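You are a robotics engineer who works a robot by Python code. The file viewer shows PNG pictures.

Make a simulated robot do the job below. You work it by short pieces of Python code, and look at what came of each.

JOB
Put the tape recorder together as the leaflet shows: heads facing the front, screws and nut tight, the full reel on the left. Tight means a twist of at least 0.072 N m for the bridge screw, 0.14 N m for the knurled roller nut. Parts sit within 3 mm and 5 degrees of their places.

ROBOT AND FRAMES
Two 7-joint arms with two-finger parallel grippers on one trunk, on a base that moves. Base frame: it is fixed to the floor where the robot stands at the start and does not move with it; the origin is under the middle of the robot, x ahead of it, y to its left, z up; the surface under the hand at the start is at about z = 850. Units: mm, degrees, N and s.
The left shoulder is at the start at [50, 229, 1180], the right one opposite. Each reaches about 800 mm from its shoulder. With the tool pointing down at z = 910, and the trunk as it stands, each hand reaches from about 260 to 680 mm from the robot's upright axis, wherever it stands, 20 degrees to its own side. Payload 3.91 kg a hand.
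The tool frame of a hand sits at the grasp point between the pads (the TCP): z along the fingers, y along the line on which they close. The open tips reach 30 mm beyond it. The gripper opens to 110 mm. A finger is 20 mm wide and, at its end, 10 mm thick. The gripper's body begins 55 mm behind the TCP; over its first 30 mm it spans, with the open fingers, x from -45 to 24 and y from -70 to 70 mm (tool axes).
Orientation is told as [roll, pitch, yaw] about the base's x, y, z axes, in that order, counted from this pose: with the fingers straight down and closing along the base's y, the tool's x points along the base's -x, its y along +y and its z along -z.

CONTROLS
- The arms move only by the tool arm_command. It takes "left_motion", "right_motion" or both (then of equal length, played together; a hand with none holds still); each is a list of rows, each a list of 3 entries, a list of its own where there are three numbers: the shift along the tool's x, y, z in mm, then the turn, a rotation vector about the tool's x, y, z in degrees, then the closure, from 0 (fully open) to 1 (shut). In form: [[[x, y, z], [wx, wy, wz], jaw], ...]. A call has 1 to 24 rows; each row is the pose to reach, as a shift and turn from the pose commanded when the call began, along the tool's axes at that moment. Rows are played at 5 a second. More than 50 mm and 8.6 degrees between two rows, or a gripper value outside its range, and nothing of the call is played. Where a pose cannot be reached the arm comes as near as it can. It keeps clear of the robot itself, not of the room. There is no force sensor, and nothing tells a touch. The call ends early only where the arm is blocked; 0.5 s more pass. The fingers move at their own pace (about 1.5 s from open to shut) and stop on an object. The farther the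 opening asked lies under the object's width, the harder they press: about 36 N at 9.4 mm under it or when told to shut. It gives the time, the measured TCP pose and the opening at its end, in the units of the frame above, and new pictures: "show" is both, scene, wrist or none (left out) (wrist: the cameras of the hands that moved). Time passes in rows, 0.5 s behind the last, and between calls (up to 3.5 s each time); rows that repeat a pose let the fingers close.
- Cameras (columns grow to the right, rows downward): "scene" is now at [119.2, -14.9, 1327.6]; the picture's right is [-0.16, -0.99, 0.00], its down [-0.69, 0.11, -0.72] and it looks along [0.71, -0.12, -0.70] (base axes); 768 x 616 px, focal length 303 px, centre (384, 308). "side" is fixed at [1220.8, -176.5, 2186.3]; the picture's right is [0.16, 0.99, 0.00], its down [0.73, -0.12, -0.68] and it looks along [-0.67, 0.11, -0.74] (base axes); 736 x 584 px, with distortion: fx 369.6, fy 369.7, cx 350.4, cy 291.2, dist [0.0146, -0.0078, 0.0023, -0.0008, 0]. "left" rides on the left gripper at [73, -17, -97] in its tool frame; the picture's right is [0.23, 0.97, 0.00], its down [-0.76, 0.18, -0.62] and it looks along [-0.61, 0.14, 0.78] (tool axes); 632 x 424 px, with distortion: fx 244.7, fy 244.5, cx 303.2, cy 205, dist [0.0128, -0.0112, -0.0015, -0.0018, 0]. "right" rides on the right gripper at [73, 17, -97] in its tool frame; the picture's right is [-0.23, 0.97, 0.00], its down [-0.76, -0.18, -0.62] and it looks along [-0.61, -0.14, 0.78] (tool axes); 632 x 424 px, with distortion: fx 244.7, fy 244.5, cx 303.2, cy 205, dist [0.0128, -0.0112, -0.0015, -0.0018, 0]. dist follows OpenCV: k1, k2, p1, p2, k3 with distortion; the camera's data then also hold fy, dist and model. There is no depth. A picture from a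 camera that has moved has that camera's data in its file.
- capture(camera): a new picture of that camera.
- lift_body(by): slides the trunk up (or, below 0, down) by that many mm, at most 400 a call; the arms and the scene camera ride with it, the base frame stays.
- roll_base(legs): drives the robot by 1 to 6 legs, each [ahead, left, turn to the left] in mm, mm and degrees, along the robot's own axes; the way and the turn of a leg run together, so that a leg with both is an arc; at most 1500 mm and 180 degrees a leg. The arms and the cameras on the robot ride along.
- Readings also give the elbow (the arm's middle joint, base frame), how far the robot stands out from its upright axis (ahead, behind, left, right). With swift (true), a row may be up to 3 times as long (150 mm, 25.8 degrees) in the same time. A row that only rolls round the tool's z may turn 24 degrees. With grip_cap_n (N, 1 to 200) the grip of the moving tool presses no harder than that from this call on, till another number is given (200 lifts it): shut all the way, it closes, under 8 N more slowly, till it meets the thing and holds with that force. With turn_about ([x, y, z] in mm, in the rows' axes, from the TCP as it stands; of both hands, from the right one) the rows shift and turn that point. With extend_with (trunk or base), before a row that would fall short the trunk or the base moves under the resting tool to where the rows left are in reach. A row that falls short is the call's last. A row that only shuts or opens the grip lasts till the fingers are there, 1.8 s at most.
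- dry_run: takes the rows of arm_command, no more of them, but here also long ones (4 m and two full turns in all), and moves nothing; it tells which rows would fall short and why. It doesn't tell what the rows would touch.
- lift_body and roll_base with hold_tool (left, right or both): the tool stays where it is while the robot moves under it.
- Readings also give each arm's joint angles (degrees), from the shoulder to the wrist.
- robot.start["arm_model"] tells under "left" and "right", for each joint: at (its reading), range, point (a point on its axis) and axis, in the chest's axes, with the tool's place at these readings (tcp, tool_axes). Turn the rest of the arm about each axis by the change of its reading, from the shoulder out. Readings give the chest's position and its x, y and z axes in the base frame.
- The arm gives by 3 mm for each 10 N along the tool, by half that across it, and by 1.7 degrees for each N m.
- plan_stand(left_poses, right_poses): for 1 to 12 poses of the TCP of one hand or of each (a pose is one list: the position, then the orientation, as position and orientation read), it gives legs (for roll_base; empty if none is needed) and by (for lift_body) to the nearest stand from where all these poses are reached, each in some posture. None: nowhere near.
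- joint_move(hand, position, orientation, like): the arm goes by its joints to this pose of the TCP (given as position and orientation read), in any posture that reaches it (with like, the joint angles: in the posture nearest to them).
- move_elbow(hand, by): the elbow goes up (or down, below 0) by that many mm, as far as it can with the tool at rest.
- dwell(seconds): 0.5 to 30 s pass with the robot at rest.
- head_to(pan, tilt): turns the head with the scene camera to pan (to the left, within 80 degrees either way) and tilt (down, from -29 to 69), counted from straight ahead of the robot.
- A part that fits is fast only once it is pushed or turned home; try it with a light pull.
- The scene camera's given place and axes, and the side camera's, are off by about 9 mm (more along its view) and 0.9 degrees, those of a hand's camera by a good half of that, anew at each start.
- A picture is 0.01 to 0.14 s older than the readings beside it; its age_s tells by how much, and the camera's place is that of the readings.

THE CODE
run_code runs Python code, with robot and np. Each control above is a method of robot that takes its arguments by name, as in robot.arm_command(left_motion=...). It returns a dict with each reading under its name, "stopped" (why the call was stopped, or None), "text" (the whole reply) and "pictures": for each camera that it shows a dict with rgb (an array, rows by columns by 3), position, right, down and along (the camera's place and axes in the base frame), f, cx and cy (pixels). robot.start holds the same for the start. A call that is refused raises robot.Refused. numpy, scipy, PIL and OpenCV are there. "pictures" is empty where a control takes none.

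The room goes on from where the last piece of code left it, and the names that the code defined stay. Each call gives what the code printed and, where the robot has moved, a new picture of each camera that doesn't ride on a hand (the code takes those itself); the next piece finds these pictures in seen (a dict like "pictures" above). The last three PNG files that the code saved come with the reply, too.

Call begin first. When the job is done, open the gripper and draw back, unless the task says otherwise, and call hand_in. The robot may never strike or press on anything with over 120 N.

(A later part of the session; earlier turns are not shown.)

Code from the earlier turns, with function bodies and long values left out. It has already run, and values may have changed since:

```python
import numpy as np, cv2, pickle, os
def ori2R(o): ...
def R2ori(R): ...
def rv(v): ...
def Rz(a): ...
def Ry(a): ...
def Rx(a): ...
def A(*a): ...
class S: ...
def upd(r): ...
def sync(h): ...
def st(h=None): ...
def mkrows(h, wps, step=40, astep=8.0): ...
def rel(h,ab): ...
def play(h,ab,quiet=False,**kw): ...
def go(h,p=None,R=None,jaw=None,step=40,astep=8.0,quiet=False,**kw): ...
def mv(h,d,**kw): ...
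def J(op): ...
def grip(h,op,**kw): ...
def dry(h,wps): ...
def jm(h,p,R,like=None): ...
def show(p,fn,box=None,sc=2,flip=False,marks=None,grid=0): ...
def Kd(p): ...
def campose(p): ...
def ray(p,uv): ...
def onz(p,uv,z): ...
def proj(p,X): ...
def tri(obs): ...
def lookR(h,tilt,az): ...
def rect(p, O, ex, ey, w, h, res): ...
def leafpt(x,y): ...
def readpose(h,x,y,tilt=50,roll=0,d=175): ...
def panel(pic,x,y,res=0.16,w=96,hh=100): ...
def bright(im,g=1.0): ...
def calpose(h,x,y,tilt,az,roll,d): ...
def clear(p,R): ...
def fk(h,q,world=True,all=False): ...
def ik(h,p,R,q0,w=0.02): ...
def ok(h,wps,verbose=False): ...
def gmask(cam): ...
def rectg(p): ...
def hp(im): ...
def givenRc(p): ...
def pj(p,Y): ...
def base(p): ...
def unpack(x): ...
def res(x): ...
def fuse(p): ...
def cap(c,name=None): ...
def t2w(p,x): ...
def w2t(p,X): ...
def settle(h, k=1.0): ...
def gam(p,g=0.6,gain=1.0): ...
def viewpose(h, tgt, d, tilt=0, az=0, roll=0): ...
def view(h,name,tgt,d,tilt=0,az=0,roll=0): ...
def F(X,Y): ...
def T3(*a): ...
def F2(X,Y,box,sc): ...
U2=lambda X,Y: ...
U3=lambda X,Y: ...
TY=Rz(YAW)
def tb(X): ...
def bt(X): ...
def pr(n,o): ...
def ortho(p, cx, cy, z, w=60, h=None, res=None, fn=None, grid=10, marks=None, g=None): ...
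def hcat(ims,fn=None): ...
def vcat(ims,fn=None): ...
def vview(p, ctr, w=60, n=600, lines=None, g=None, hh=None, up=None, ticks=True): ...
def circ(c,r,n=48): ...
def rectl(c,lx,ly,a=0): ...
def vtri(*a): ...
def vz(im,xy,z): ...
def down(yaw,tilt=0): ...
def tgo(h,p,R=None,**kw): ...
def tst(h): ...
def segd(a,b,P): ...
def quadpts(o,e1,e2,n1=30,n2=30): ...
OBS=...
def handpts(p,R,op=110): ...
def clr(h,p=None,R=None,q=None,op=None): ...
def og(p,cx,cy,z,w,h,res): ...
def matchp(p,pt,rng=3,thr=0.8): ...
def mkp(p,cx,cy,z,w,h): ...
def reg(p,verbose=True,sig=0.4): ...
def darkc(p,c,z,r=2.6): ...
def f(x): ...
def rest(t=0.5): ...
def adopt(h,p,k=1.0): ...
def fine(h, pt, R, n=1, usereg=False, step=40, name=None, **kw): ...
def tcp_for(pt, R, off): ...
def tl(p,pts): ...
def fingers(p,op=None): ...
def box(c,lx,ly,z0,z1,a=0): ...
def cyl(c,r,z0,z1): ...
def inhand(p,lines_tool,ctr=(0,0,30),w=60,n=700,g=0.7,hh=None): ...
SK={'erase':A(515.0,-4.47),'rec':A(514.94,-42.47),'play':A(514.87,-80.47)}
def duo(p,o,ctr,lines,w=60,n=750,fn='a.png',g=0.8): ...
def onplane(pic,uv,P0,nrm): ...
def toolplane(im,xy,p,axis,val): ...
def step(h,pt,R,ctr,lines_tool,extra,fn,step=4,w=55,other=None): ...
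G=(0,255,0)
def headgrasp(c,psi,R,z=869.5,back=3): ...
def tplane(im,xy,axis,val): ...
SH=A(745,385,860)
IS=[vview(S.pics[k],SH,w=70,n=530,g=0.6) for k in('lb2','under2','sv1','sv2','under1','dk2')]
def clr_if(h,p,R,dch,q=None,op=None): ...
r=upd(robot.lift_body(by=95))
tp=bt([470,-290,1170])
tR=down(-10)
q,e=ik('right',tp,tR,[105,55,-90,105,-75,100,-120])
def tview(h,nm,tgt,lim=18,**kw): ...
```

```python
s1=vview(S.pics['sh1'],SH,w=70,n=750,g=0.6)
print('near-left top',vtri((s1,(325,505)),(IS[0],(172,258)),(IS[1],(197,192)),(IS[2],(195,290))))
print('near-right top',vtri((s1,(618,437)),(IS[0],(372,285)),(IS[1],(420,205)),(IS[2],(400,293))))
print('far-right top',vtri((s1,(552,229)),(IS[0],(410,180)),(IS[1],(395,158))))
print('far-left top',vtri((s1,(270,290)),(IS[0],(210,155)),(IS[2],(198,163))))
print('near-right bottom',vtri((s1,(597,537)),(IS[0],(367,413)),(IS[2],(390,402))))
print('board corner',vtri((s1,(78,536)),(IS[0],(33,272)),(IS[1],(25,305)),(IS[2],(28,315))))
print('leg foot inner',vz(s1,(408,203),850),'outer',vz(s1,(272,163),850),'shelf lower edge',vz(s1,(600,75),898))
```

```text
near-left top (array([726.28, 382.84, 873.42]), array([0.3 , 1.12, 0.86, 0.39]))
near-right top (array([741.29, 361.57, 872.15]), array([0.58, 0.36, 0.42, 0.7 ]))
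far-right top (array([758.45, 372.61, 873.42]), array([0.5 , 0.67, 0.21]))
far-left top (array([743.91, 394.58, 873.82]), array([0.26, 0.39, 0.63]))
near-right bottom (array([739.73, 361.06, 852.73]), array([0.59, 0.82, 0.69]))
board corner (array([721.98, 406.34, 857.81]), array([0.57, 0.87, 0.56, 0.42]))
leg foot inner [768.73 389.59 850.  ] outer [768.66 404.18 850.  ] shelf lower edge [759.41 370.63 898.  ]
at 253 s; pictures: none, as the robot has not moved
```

```python
OBS['shelf']=np.vstack([quadpts([759.4,-17,898],[0,0,13],[0,442,0],3,150),quadpts([768.7,389.6,850],[0,0,48],[0,15,0],15,5)])
def fingpts(p,R,op):
    P=[]
    for z in np.arange(30,-56,-4.):
        t=10 if z>12 else 17
        for sx in(-10,0,10):
            for sy in(-1,1): P+=[[sx,sy*(op/2+t),z],[sx,sy*op/2,z]]
    return p+np.array(P,float)@R.T
_hp=handpts
def handpts(p,R,op=110): return np.vstack([_hp(p,R,op),fingpts(p,R,op)])
SHc=A(742.5,377.9,0);Rs=down(34,40)
pg=tcp_for(A(SHc[0],SHc[1],867)+Rz(34)@A(4,0,0),Rs,[0,0,30]);ph=pg-tb(Rs[:,2])*28
print(pg,clr('left',bt(pg),Rs,op=34),clr('left',bt(ph),Rs,op=34))
tgo('left',[680,340,975],down(25,25),quiet=True,jaw=J(35))
tgo('left',ph+A(-15,-10,25),Rs,quiet=True);tst('left');print(clr('left'))
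p=fine('left',ph,Rs,step=10);tst('left');print(clr('left'))
hcat([vview(p,[SHc[0],SHc[1],868],w=80,n=800,lines=box(SHc,20.8,26,851.5,873.3,34)+fingers(p),g=0.7),ortho(p,SHc[0],SHc[1],873.3,w=50,res=0.0625,grid=5,marks=[rectl(SHc,20.8,26,34)],g=0.7)],'a.png')
```

```text
[729.83 369.35 889.98] {'vowel': (4, 68), 'leaflet': (53, 16), 'shelf': (52, 4)} {'vowel': (6, 74), 'leaflet': (77, 17), 'shelf': (76, 8)}
left table p [700.73 348.02 935.3 ] aim [699.91 349.29 936.43] yaw 34.2 rp [ -0.3 -39.8] op 40.6 q [  76   50 -105   92 -145   64  -82] elb [ 390.  455. 1208.]
{'vowel': (23, 84), 'leaflet': (103, 24), 'shelf': (104, 22)}
 fine err [-0.48 -0.28 -1.12] [-0.29  0.09 -0.11] 
 fine err [-1.61  0.22  0.12] [0.01 0.03 0.18] 
left table p [713.63 360.12 911.4 ] aim [714.91 359.29 911.43] yaw 34.2 rp [  0. -40.] op 34.9 q [  74   47 -105   85 -145   60  -82] elb [ 396.  448. 1198.]
{'vowel': (13, 74), 'leaflet': (79, 18), 'shelf': (78, 9)}
at 259 s; pictures: scene, side, a.png
```

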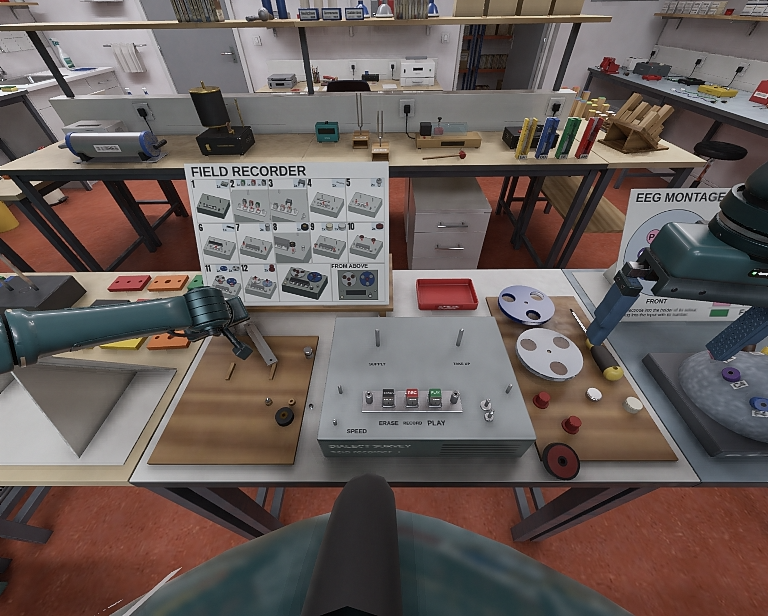

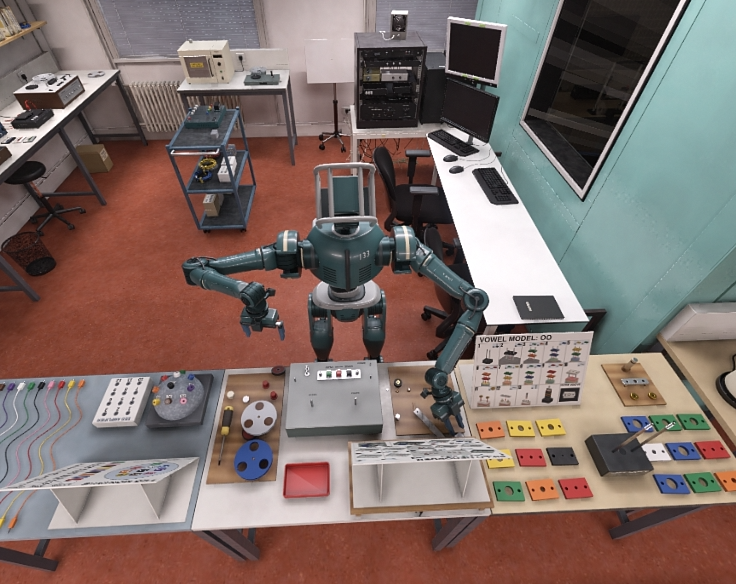

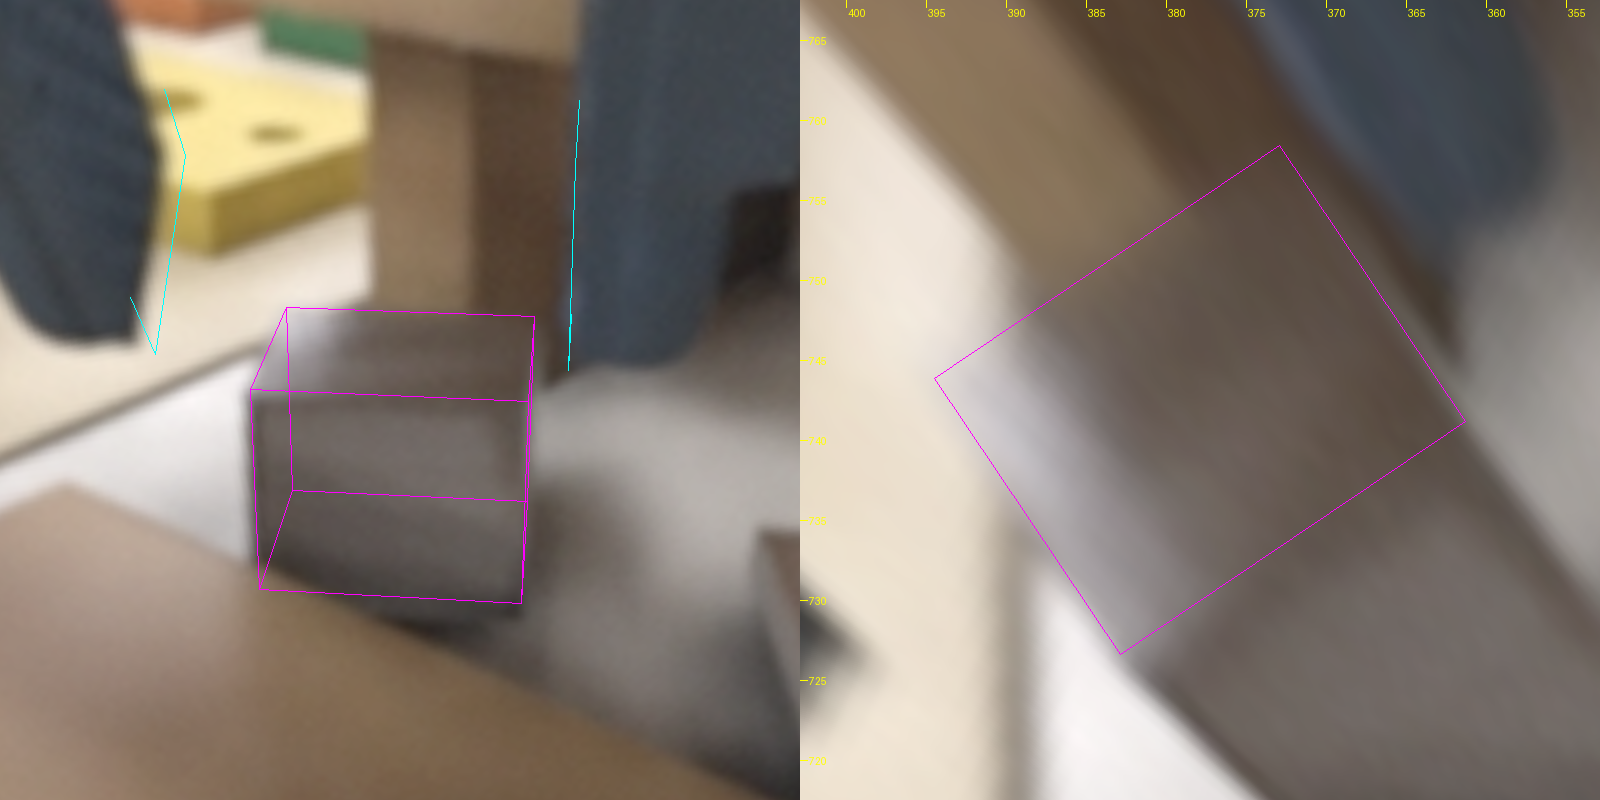

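```python
upd(robot.move_elbow(hand='left',by=15));tst('left');print(clr('left'))
rest();p=cap('left');print(tb(p['tp'])-ph);adopt('left',p,0.7)
tgo('left',pg,Rs,step=6,quiet=True);tst('left');print(clr('left'))
grip('left',0,grip_cap_n=15,quiet=True);rest();g0=cap('left');tst('left')
sbw=box(SHc,20.8,26,851,873.3,34);sb=[w2t(g0,l@TY.T) for l in sbw];scn=w2t(g0,bt([SHc[0],SHc[1],851]))
tgo('left',pg+A(-3,-2,12),Rs,step=5,quiet=True)
tgo('left',pg+A(-40,-28,45),Rs,step=12,quiet=True);rest();g1=cap('left');tst('left')
hcat([vview(g0,[SHc[0],SHc[1],865],w=60,n=700,lines=sbw,g=0.7),vview(g1,tl(g1,scn)+A(0,0,12),w=60,n=700,lines=[tl(g1,l) for l in sb],g=0.7)],'a.png')
```

```text
left table p [713.65 359.93 911.1 ] aim [714.91 359.29 911.43] yaw 34.2 rp [  0. -40.] op 34.9 q [  78   46 -112   84 -144   57  -79] elb [ 409.  442. 1214.]
{'vowel': (21, 73), 'leaflet': (78, 18), 'shelf': (77, 8)}
[-1.4   0.8  -0.17]
left table p [730.08 369.54 891.  ] aim [729.83 369.35 889.98] yaw 34.3 rp [ -0. -40.] op 34.9 q [  76   43 -112   76 -143   53  -80] elb [ 414.  432. 1203.]
{'vowel': (16, 68), 'leaflet': (53, 14), 'shelf': (52, 3)}
left table p [730.19 369.46 891.2 ] aim [729.83 369.35 889.98] yaw 34.3 rp [ -0. -40.] op 26.4 q [  76   43 -112   76 -143   53  -80] elb [ 412.  429. 1204.]
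left table p [690.12 341.05 935.  ] aim [689.83 341.35 934.98] yaw 34.3 rp [ -0. -40.] op 26.4 q [  80   49 -111   94 -144   64  -76] elb [ 399.  455. 1226.]
at 267 s; pictures: scene, side, a.png
```

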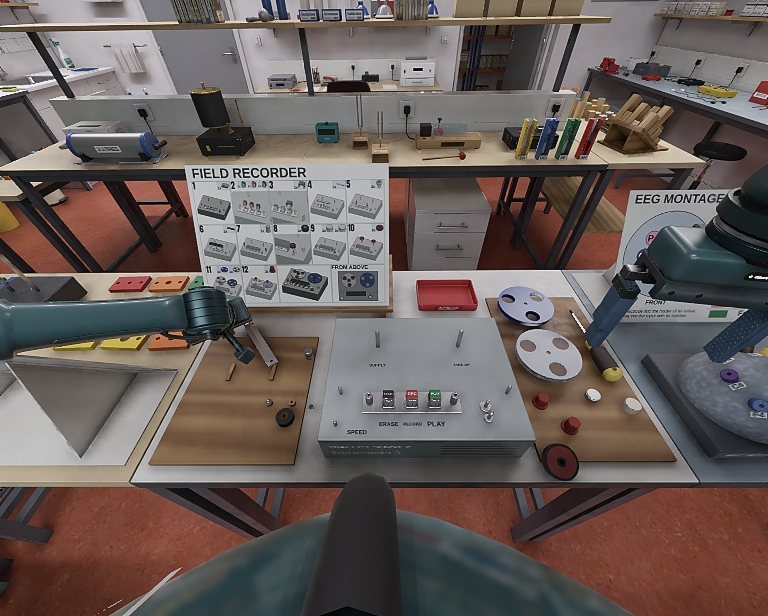

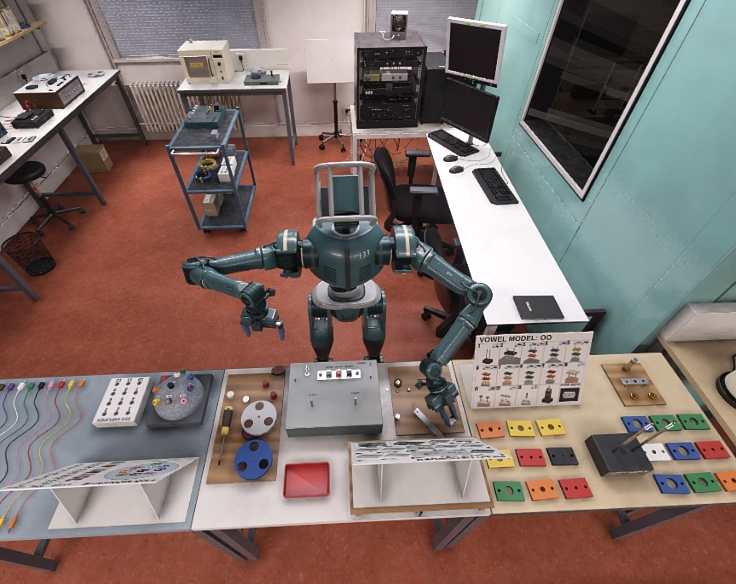

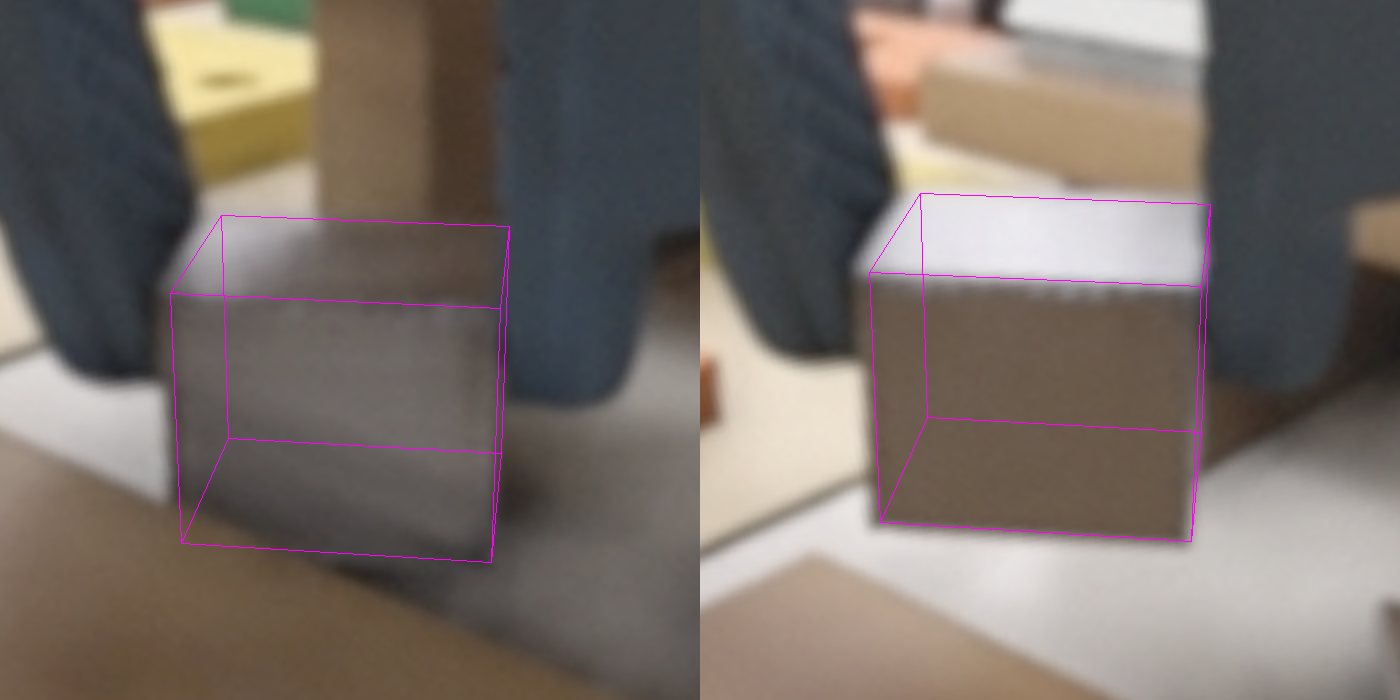

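```python
tgo('left',[620,260,1030],Rs,quiet=True)
R=down(0,40)
pt=tcp_for([578,-60,945],R,scn)
tgo('left',pt+A(0,60,50),R,quiet=True)
p=fine('left',pt,R,usereg=True,step=25);tst('left')
print(tb(handpts(p['tp'],p['tR'],27))[:30,2].round())
for z in(936,932):
    tgo('left',tcp_for([578,-60,z],R,scn),R,step=3,quiet=True);rest();p=cap('left');x=reg(p,False);print(z,tl(p,scn),x is not None)
vview(p,[578,-60,943],w=60,n=700,lines=[tl(p,l) for l in sb],g=0.7).save('a.png')
```

```text
fine err [ 2.13 -0.65  0.81] [ 0.12  0.02 -0.  ] reg
 fine err [-0.04 -0.51 -0.6 ] [0.15 0.01 0.05] reg
left table p [562.07 -61.02 984.6 ] aim [563.23 -59.79 984.88] yaw -0.0 rp [  0.1 -39.9] op 26.4 q [  81    1 -108  103 -142   87  -69] elb [ 495.  226. 1215.]
[ 968.  991. 1029.  968.  991. 1029.  955.  978. 1016.  955.  978. 1016. 1055. 1090. 1055. 1090. 1055. 1090. 1055. 1090. 1056. 1090. 1033. 1067. 1033. 1067.
 1033. 1067. 1033. 1067.]
936 [577.82 -60.54 935.47] True
932 [578.13 -60.57 933.75] True
at 276 s; pictures: scene, side, a.png
```

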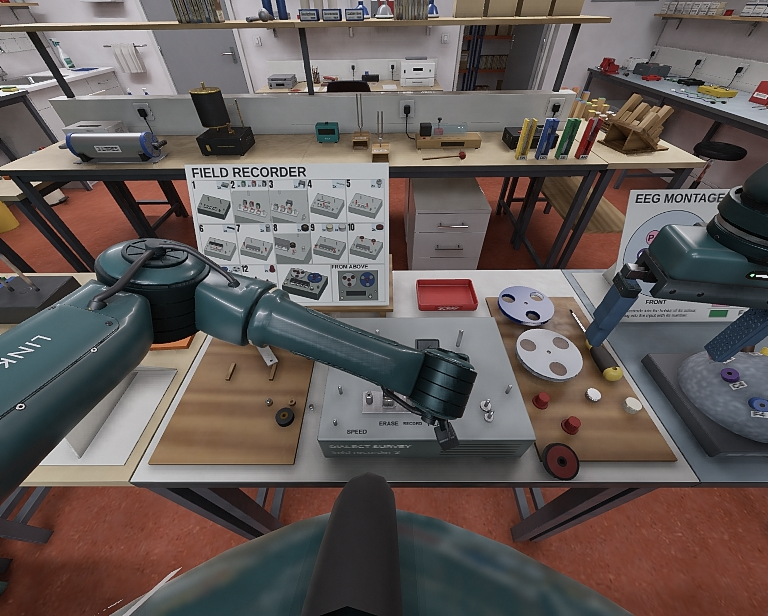

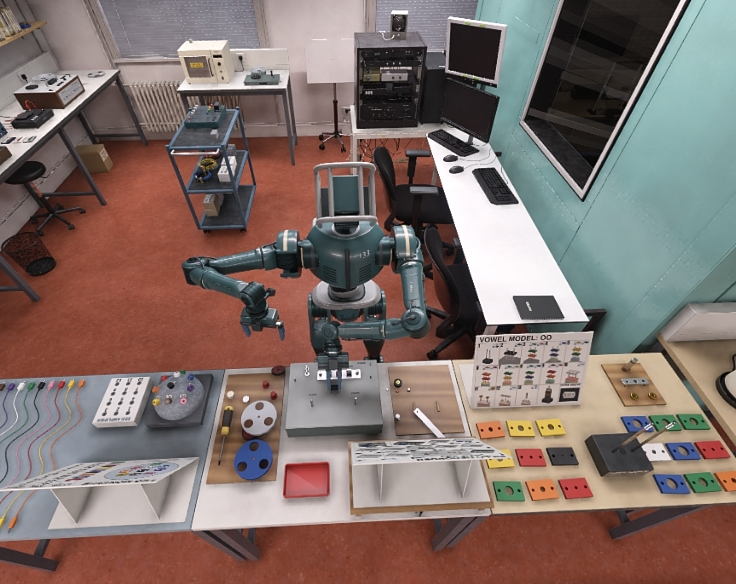

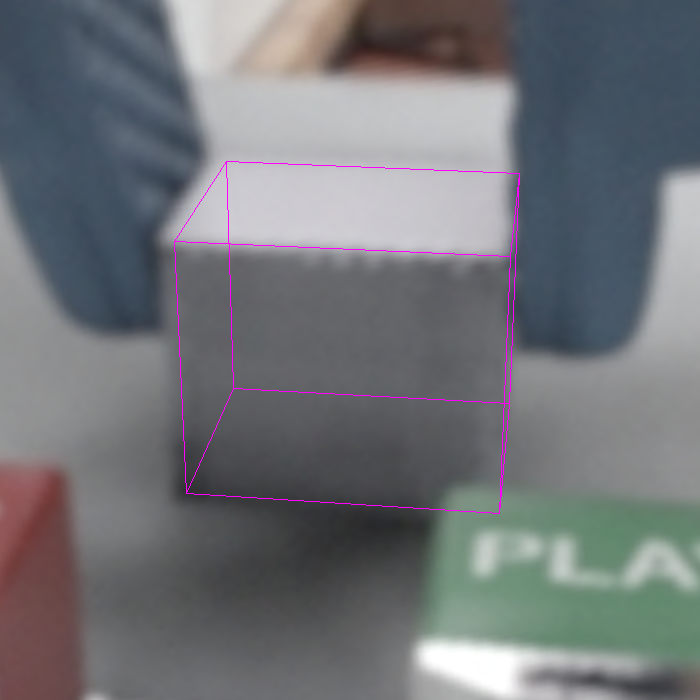

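```python
mv('left',[0,0,1.5],quiet=True);grip('left',36,quiet=True)
mv('left',[0,0,70],step=15,quiet=True)
tgo('left',[578,-60,1040],down(60),quiet=True,jaw=J(40))
R=down(180)
p=fine('left',[578,-60,1000],R,usereg=True);tst('left')
R2=down(180,22)
p2_=fine('left',[575,-60,1000],R2,n=0,usereg=True);tst('left')
i1=vview(p,[578,-60,945],w=60,n=750,g=0.7);i2=vview(p2_,[578,-60,945],w=60,n=750,g=0.7)
hcat([i1,i2],'a.png')
ortho(p,578,-60,955.5,w=45,grid=5,g=0.7,fn='b.png')
```

```text
fine err [-0.88  0.64 -1.41] [-0.07 -0.13  0.03] reg
 fine err [0.16 0.59 0.66] [-0.05 -0.17 -0.  ] reg
left table p [ 578.23  -61.31 1001.6 ] aim [ 578.  -60. 1000.] yaw 180.0 rp [-0.1  0.1] op 39.6 q [  65    0  -72   80 -119  101   72] elb [ 470.  219. 1142.]
 fine err [-0.45  0.05  1.07] [-0.21  0.16  0.01] reg
left table p [ 574.2  -60.5 1001.1] aim [ 575.  -60. 1000.] yaw 180.0 rp [  0.2 -22.1] op 39.6 q [ 70  -5 -75  59 -96 104  62] elb [ 478.  187. 1172.]
at 287 s; pictures: scene, side, a.png, b.png
```

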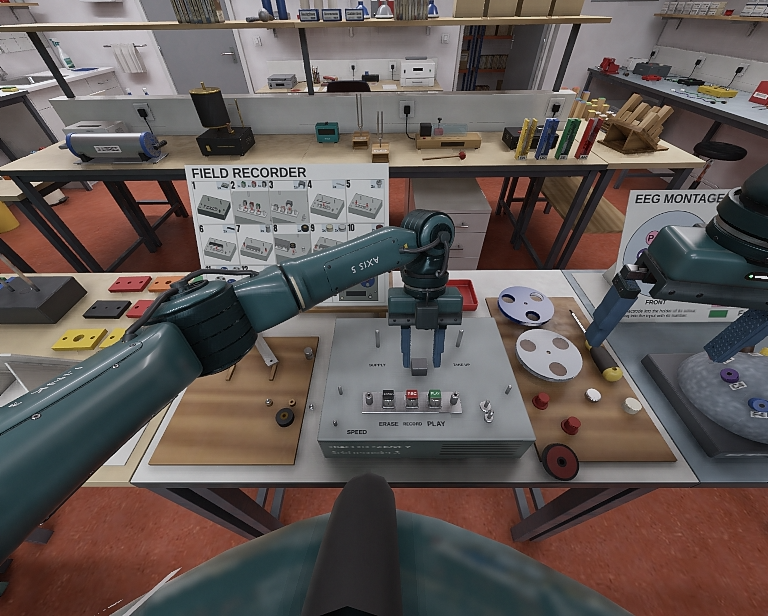

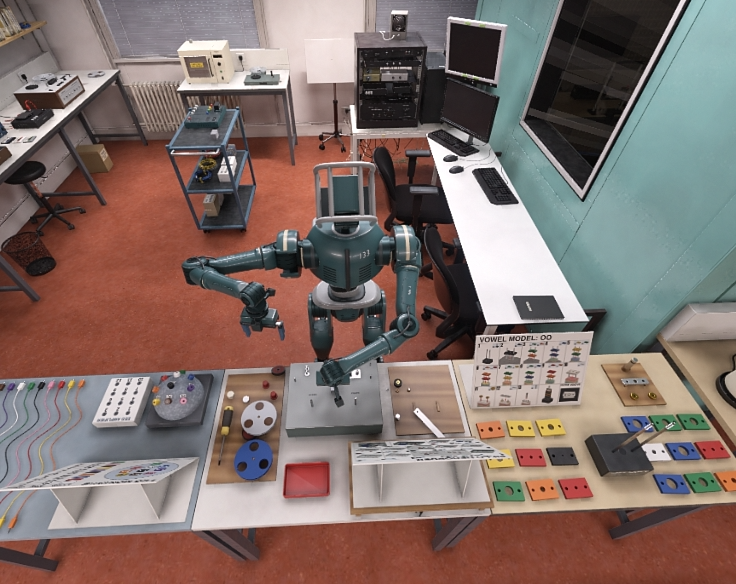

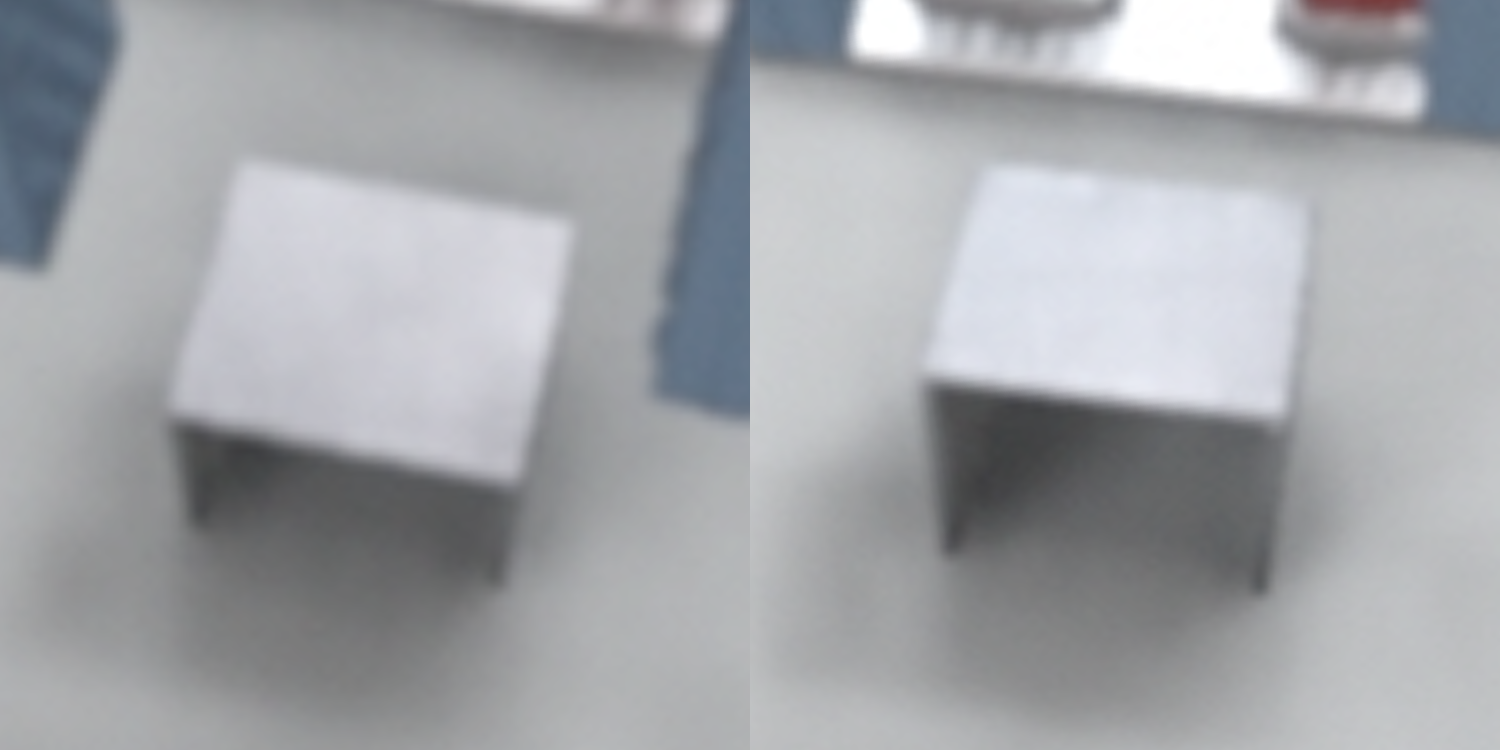

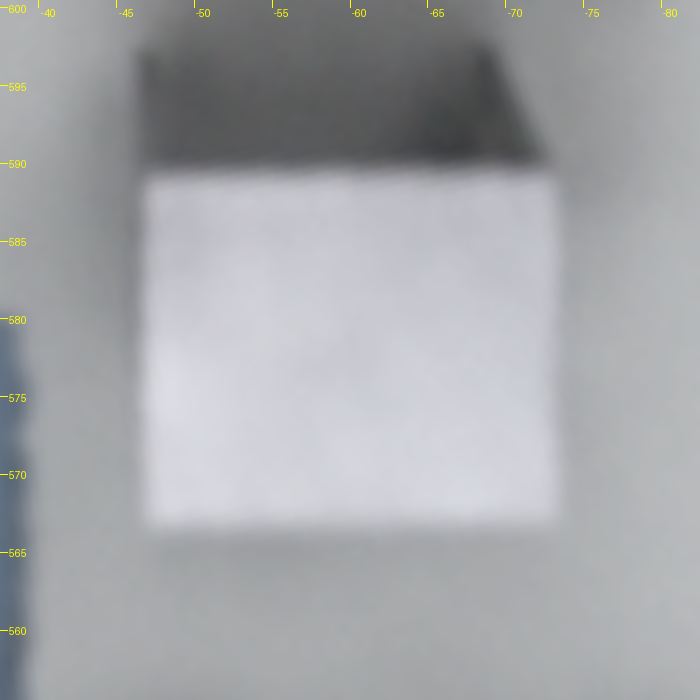

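```python
print(vtri((i1,(168,413)),(i2,(175,378))),vtri((i1,(523,482)),(i2,(538,417))),vtri((i1,(240,158)),(i2,(232,167))),vtri((i1,(575,220)),(i2,(563,198))))
print('bottom',vz(i1,(197,533),933.2),vz(i1,(500,588),933.2),vz(i2,(200,558),933.2),vz(i2,(512,596),933.2))
p=fine('left',[578.1,-60,995],R,usereg=True,jaw=J(35))
tgo('left',[578.1,-60,975],R,step=6,quiet=True)
grip('left',0,grip_cap_n=15,quiet=True);rest();g0=cap('left');reg(g0);tst('left');print(tb(g0['tp']))
tgo('left',[578.1,-60,1030],R,step=20,quiet=True)
R=down(0)
tgo('left',[530,-70,1030],down(90),quiet=True)
tgo('left',[518,-80.5,1030],R,quiet=True)
po,Ro=viewpose('right',bt([515,-80,945]),290,tilt=66,az=80,roll=-70)
print(tb(po),tb(handpts(po,Ro))[:,2].min(),tb(handpts(po,Ro))[:,1].max())
if ok('right',[(po,Ro)]): go('right',po,Ro,quiet=True)
tst('right')
p=fine('left',[518.2,-80.5,1006],R,usereg=True,step=15);tst('left')
o=cap('right');reg(o)
sb=[w2t(g0,l@TY.T) for l in box([578.1,-60],22.3,26.8,933.2,956)]
ex_=[(rectl([*SK['play'],942],24.8,23),G)]
duo(p,o,[*SK['play'],963],[tl(p,l) for l in sb]+ex_,w=65)
```

```text
(array([589.37, -72.96, 955.46]), array([0.08, 0.08])) (array([589.09, -46.44, 955.89]), array([0.01, 0.01])) (array([566.74, -73.49, 955.19]), array([0.01, 0.01])) (array([566.83, -46.83, 956.02]), array([0.03, 0.03]))
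bottom [590.02 -72.44 933.2 ] [589.09 -46.89 933.2 ] [589.73 -72.53 933.2 ] [589.29 -47.01 933.2 ]
 fine err [-0.5   0.33  1.05] [-0.05  0.15 -0.08] reg
 fine err [ 0.49  0.19 -0.01] [-0.05  0.21 -0.05] reg
reg ['SUPPLY', 'TAKEUP'] shift [0.29 1.39 0.27] px 0.06
left table p [578.35 -61.49 973.5 ] aim [578.1 -60.  975. ] yaw 180.0 rp [ 0.  -0.2] op 26.4 q [  69    2  -82   78 -112   92   74] elb [ 481.  221. 1162.]
[578.82 -60.07 974.27]
[ 478.28 -215.1  1059.09] 994.1572082519026 -149.3692447956535
right table p [ 476.28 -223.96 1070.6 ] aim [ 478.28 -215.1  1059.09] yaw 11.6 rp [ 39.2 -20.8] op 110.2 q [  82   89  -95  130  -66   48 -172] elb [ 219. -539. 1263.]
 fine err [ 1.2  -1.21 -0.44] [-0.02  0.2   0.23] reg
 fine err [ 0.02 -0.72 -0.39] [ 0.01 -0.18 -0.06] reg
left table p [ 517.69  -81.7  1006.6 ] aim [ 518.2  -80.5 1006. ] yaw -0.2 rp [ 0.  -0.1] op 26.4 q [  80    1  -92   90 -100   88  -91] elb [ 493.  216. 1211.]
reg ['RECORD', 'PLAY', 'TAKEUP'] shift [ 0.56 -0.27 -0.28] px 0.03
at 303 s; pictures: scene, side, a.png
```

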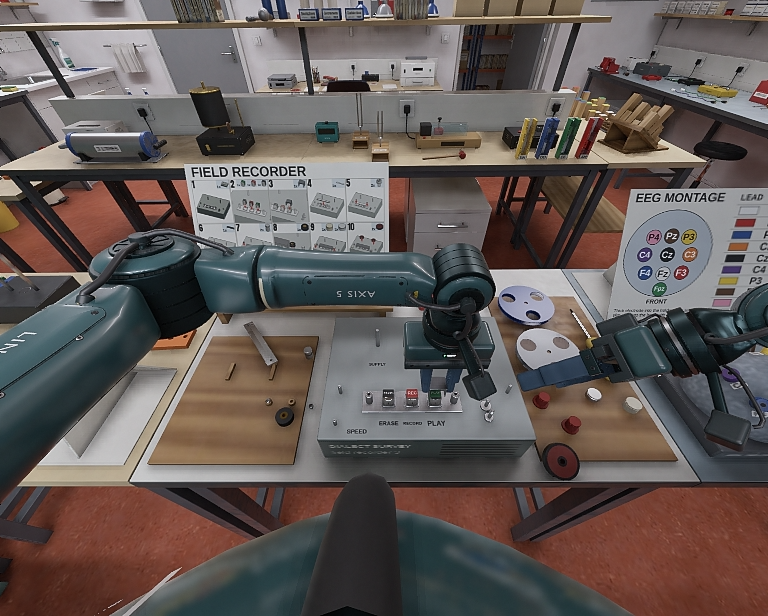

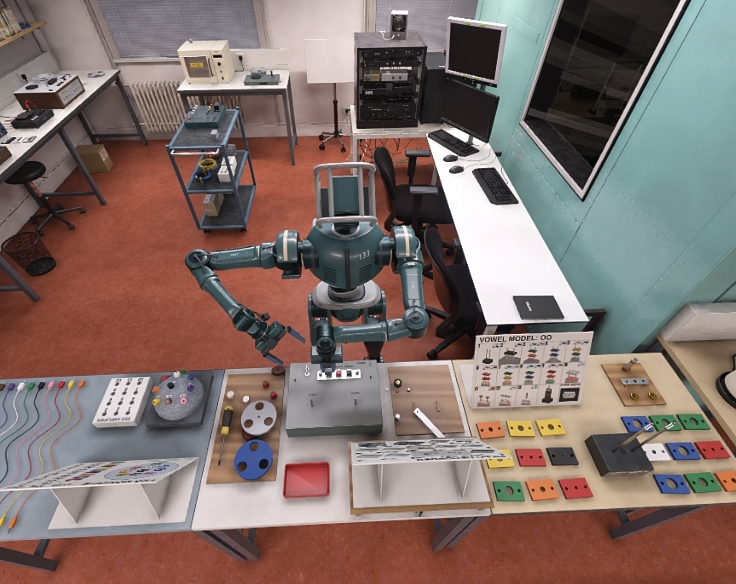

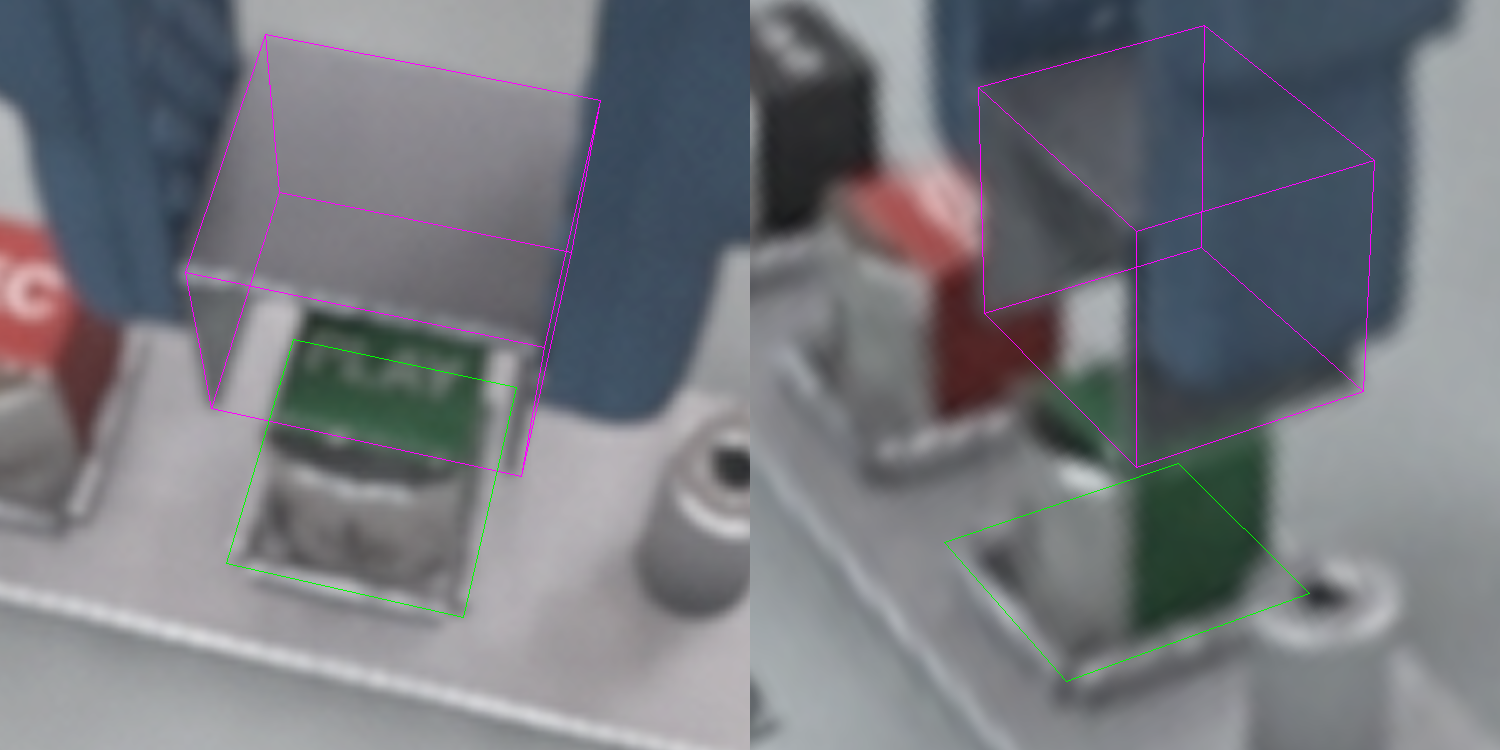

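```python
sync('right')
scn=w2t(g0,bt([578.1,-60,933.2]));adopt('left',p)
tg=A(518.4,-80.47)
p,o=step('left',tcp_for([*tg,945],R,scn),R,[*SK['play'],948],sb,ex_,'a.png',step=4,w=50)
print(tl(p,scn))
```

```text
at [517.74 -79.87 986.29] err [-0.09  0.46  0.22] ang [-0.01 -0.15 -0.03] op 26.4 reg
[518.42 -80.01 945.22]
at 306 s; pictures: scene, side, a.png
```

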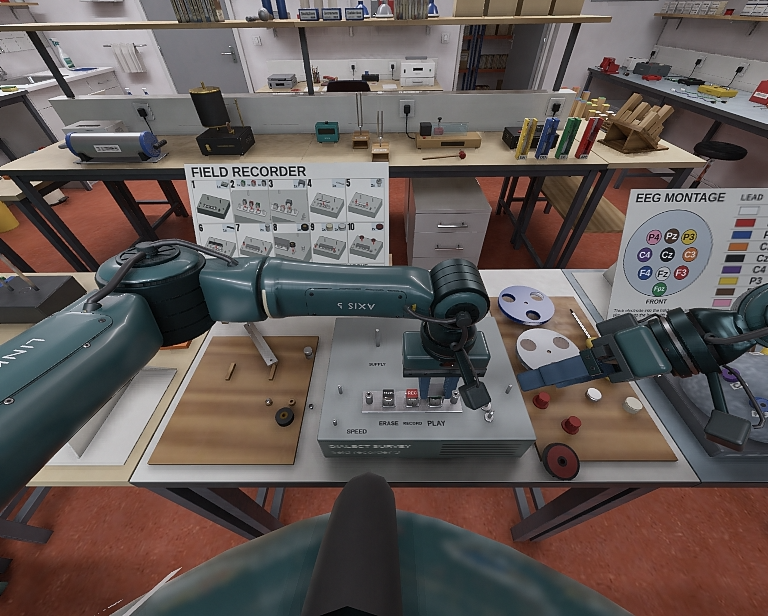

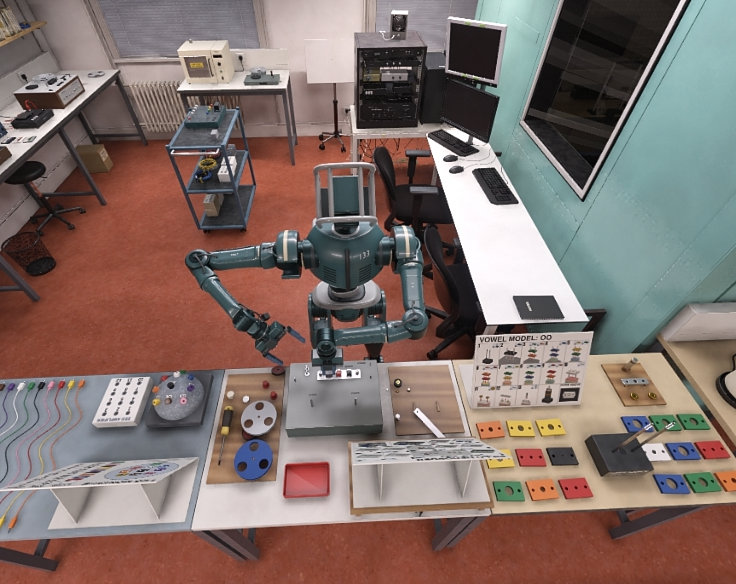

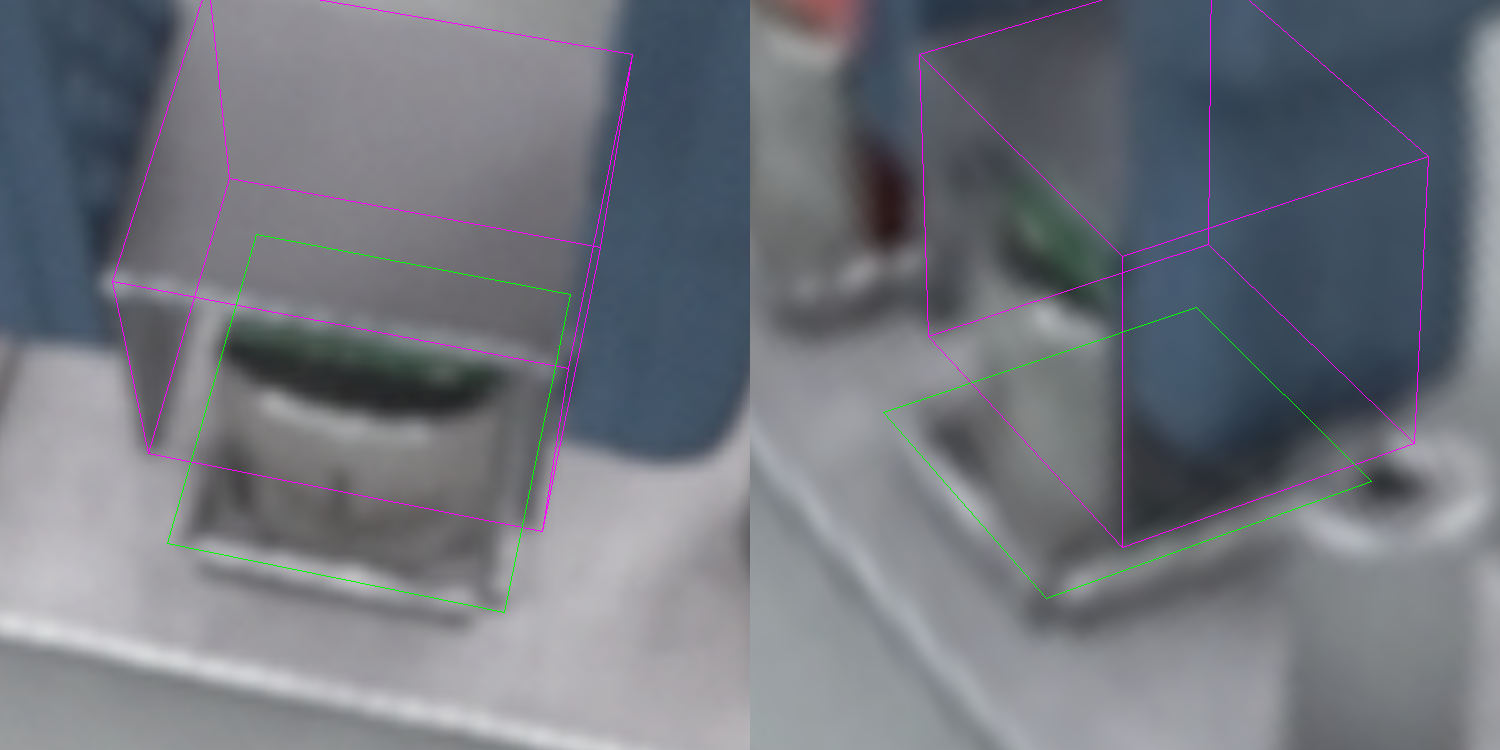

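```python
tg=A(518.4,-81.2)
p,o=step('left',tcp_for([*tg,944],R,scn),R,[*SK['play'],948],sb,ex_,'a.png',step=4,w=50);print(tl(p,scn))
p,o=step('left',tcp_for([*tg,936],R,scn),R,[*SK['play'],948],sb,ex_,'b.png',step=1.5,w=50);print(tl(p,scn))
```

```text
at [517.84 -80.9  985.25] err [0.01 0.16 0.19] ang [-0.01 -0.13 -0.11] op 26.4 reg
[518.5  -81.04 944.19]
at [518.23 -80.46 978.39] err [0.4  0.6  1.32] ang [-0.01 -0.24 -0.08] op 26.4 reg
[518.97 -80.58 937.32]
at 309 s; pictures: scene, side, a.png, b.png
```

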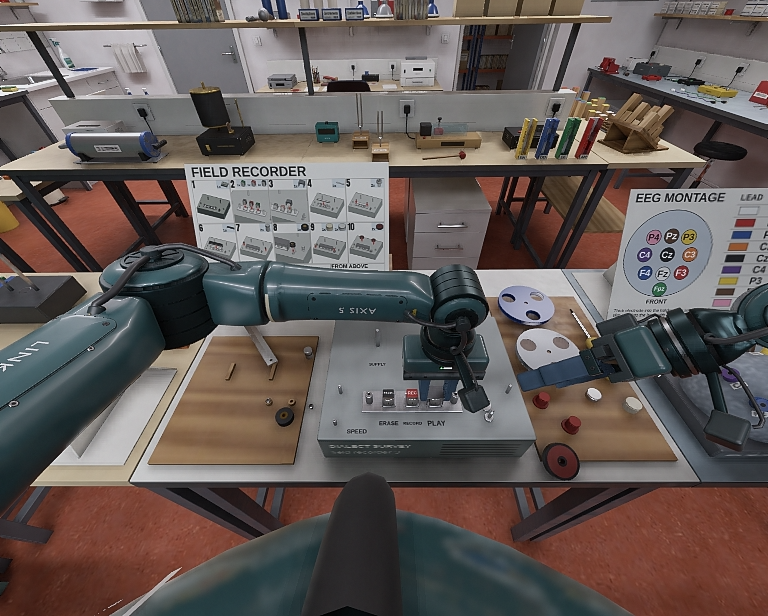

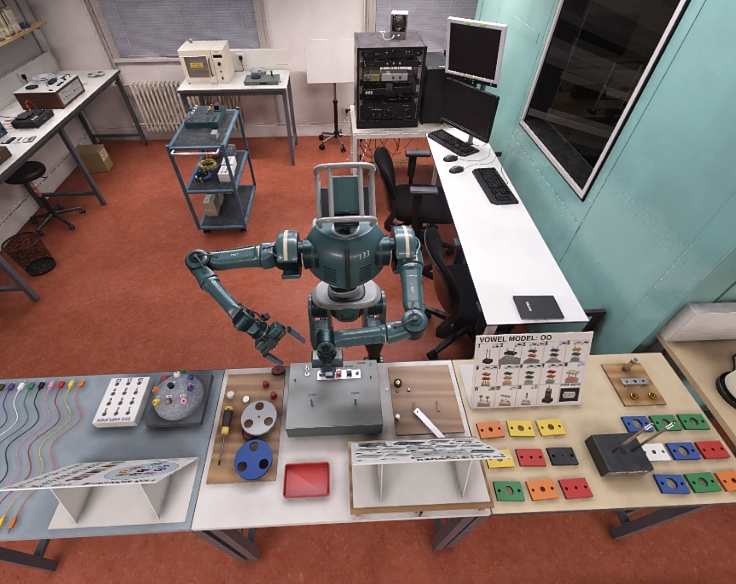

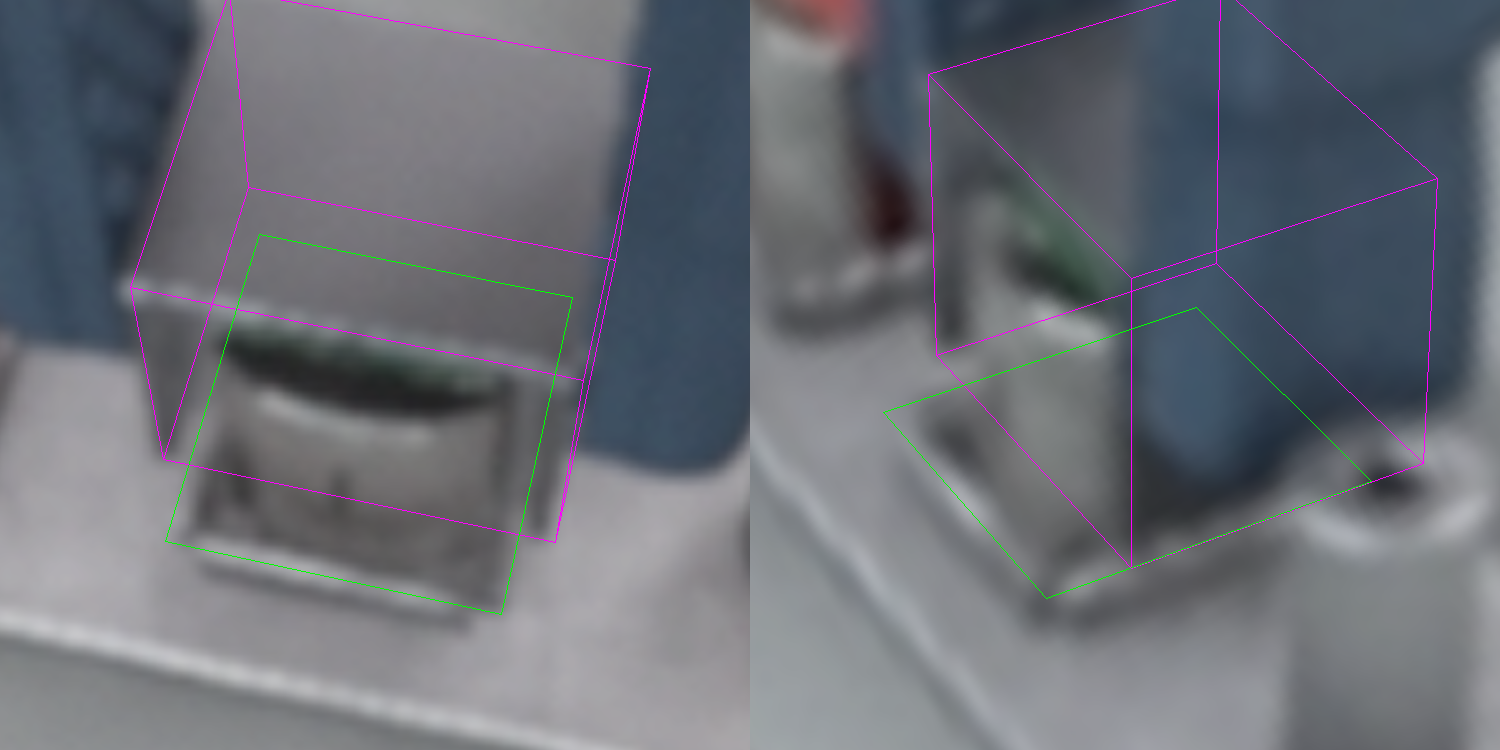

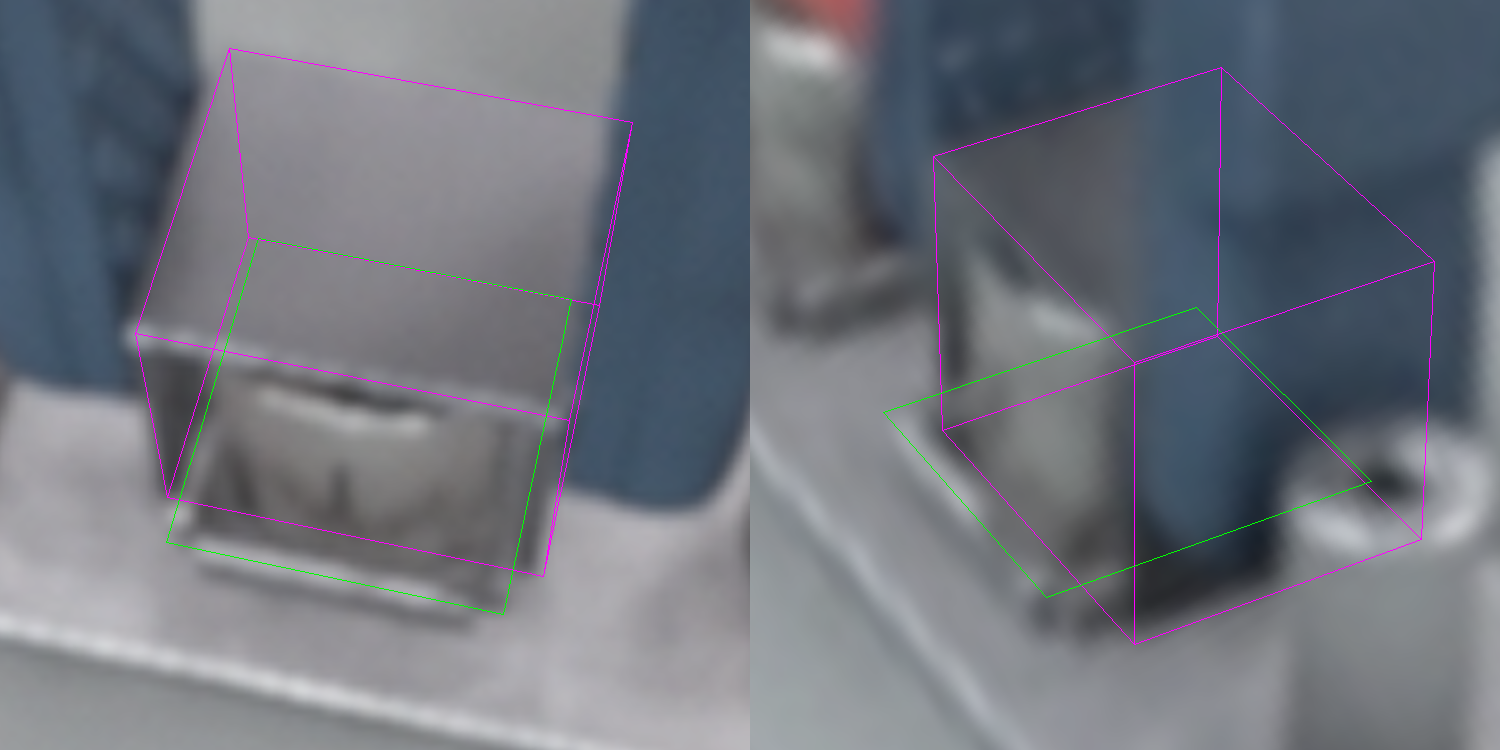

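```python
for tgx,z in((517.5,937.6),(516.5,937.6),(515.5,937.6)):
    tgo('left',tcp_for([tgx,-80.8,z],R,scn),R,quiet=True);rest();p=cap('left');reg(p,False);print(tgx,tl(p,scn))
    if tl(p,scn)[0]-tgx>0.9: break
```

```text
517.5 [517.9  -80.61 937.96]
516.5 [517.75 -80.58 937.86]
at 311 s; pictures: scene, side
```

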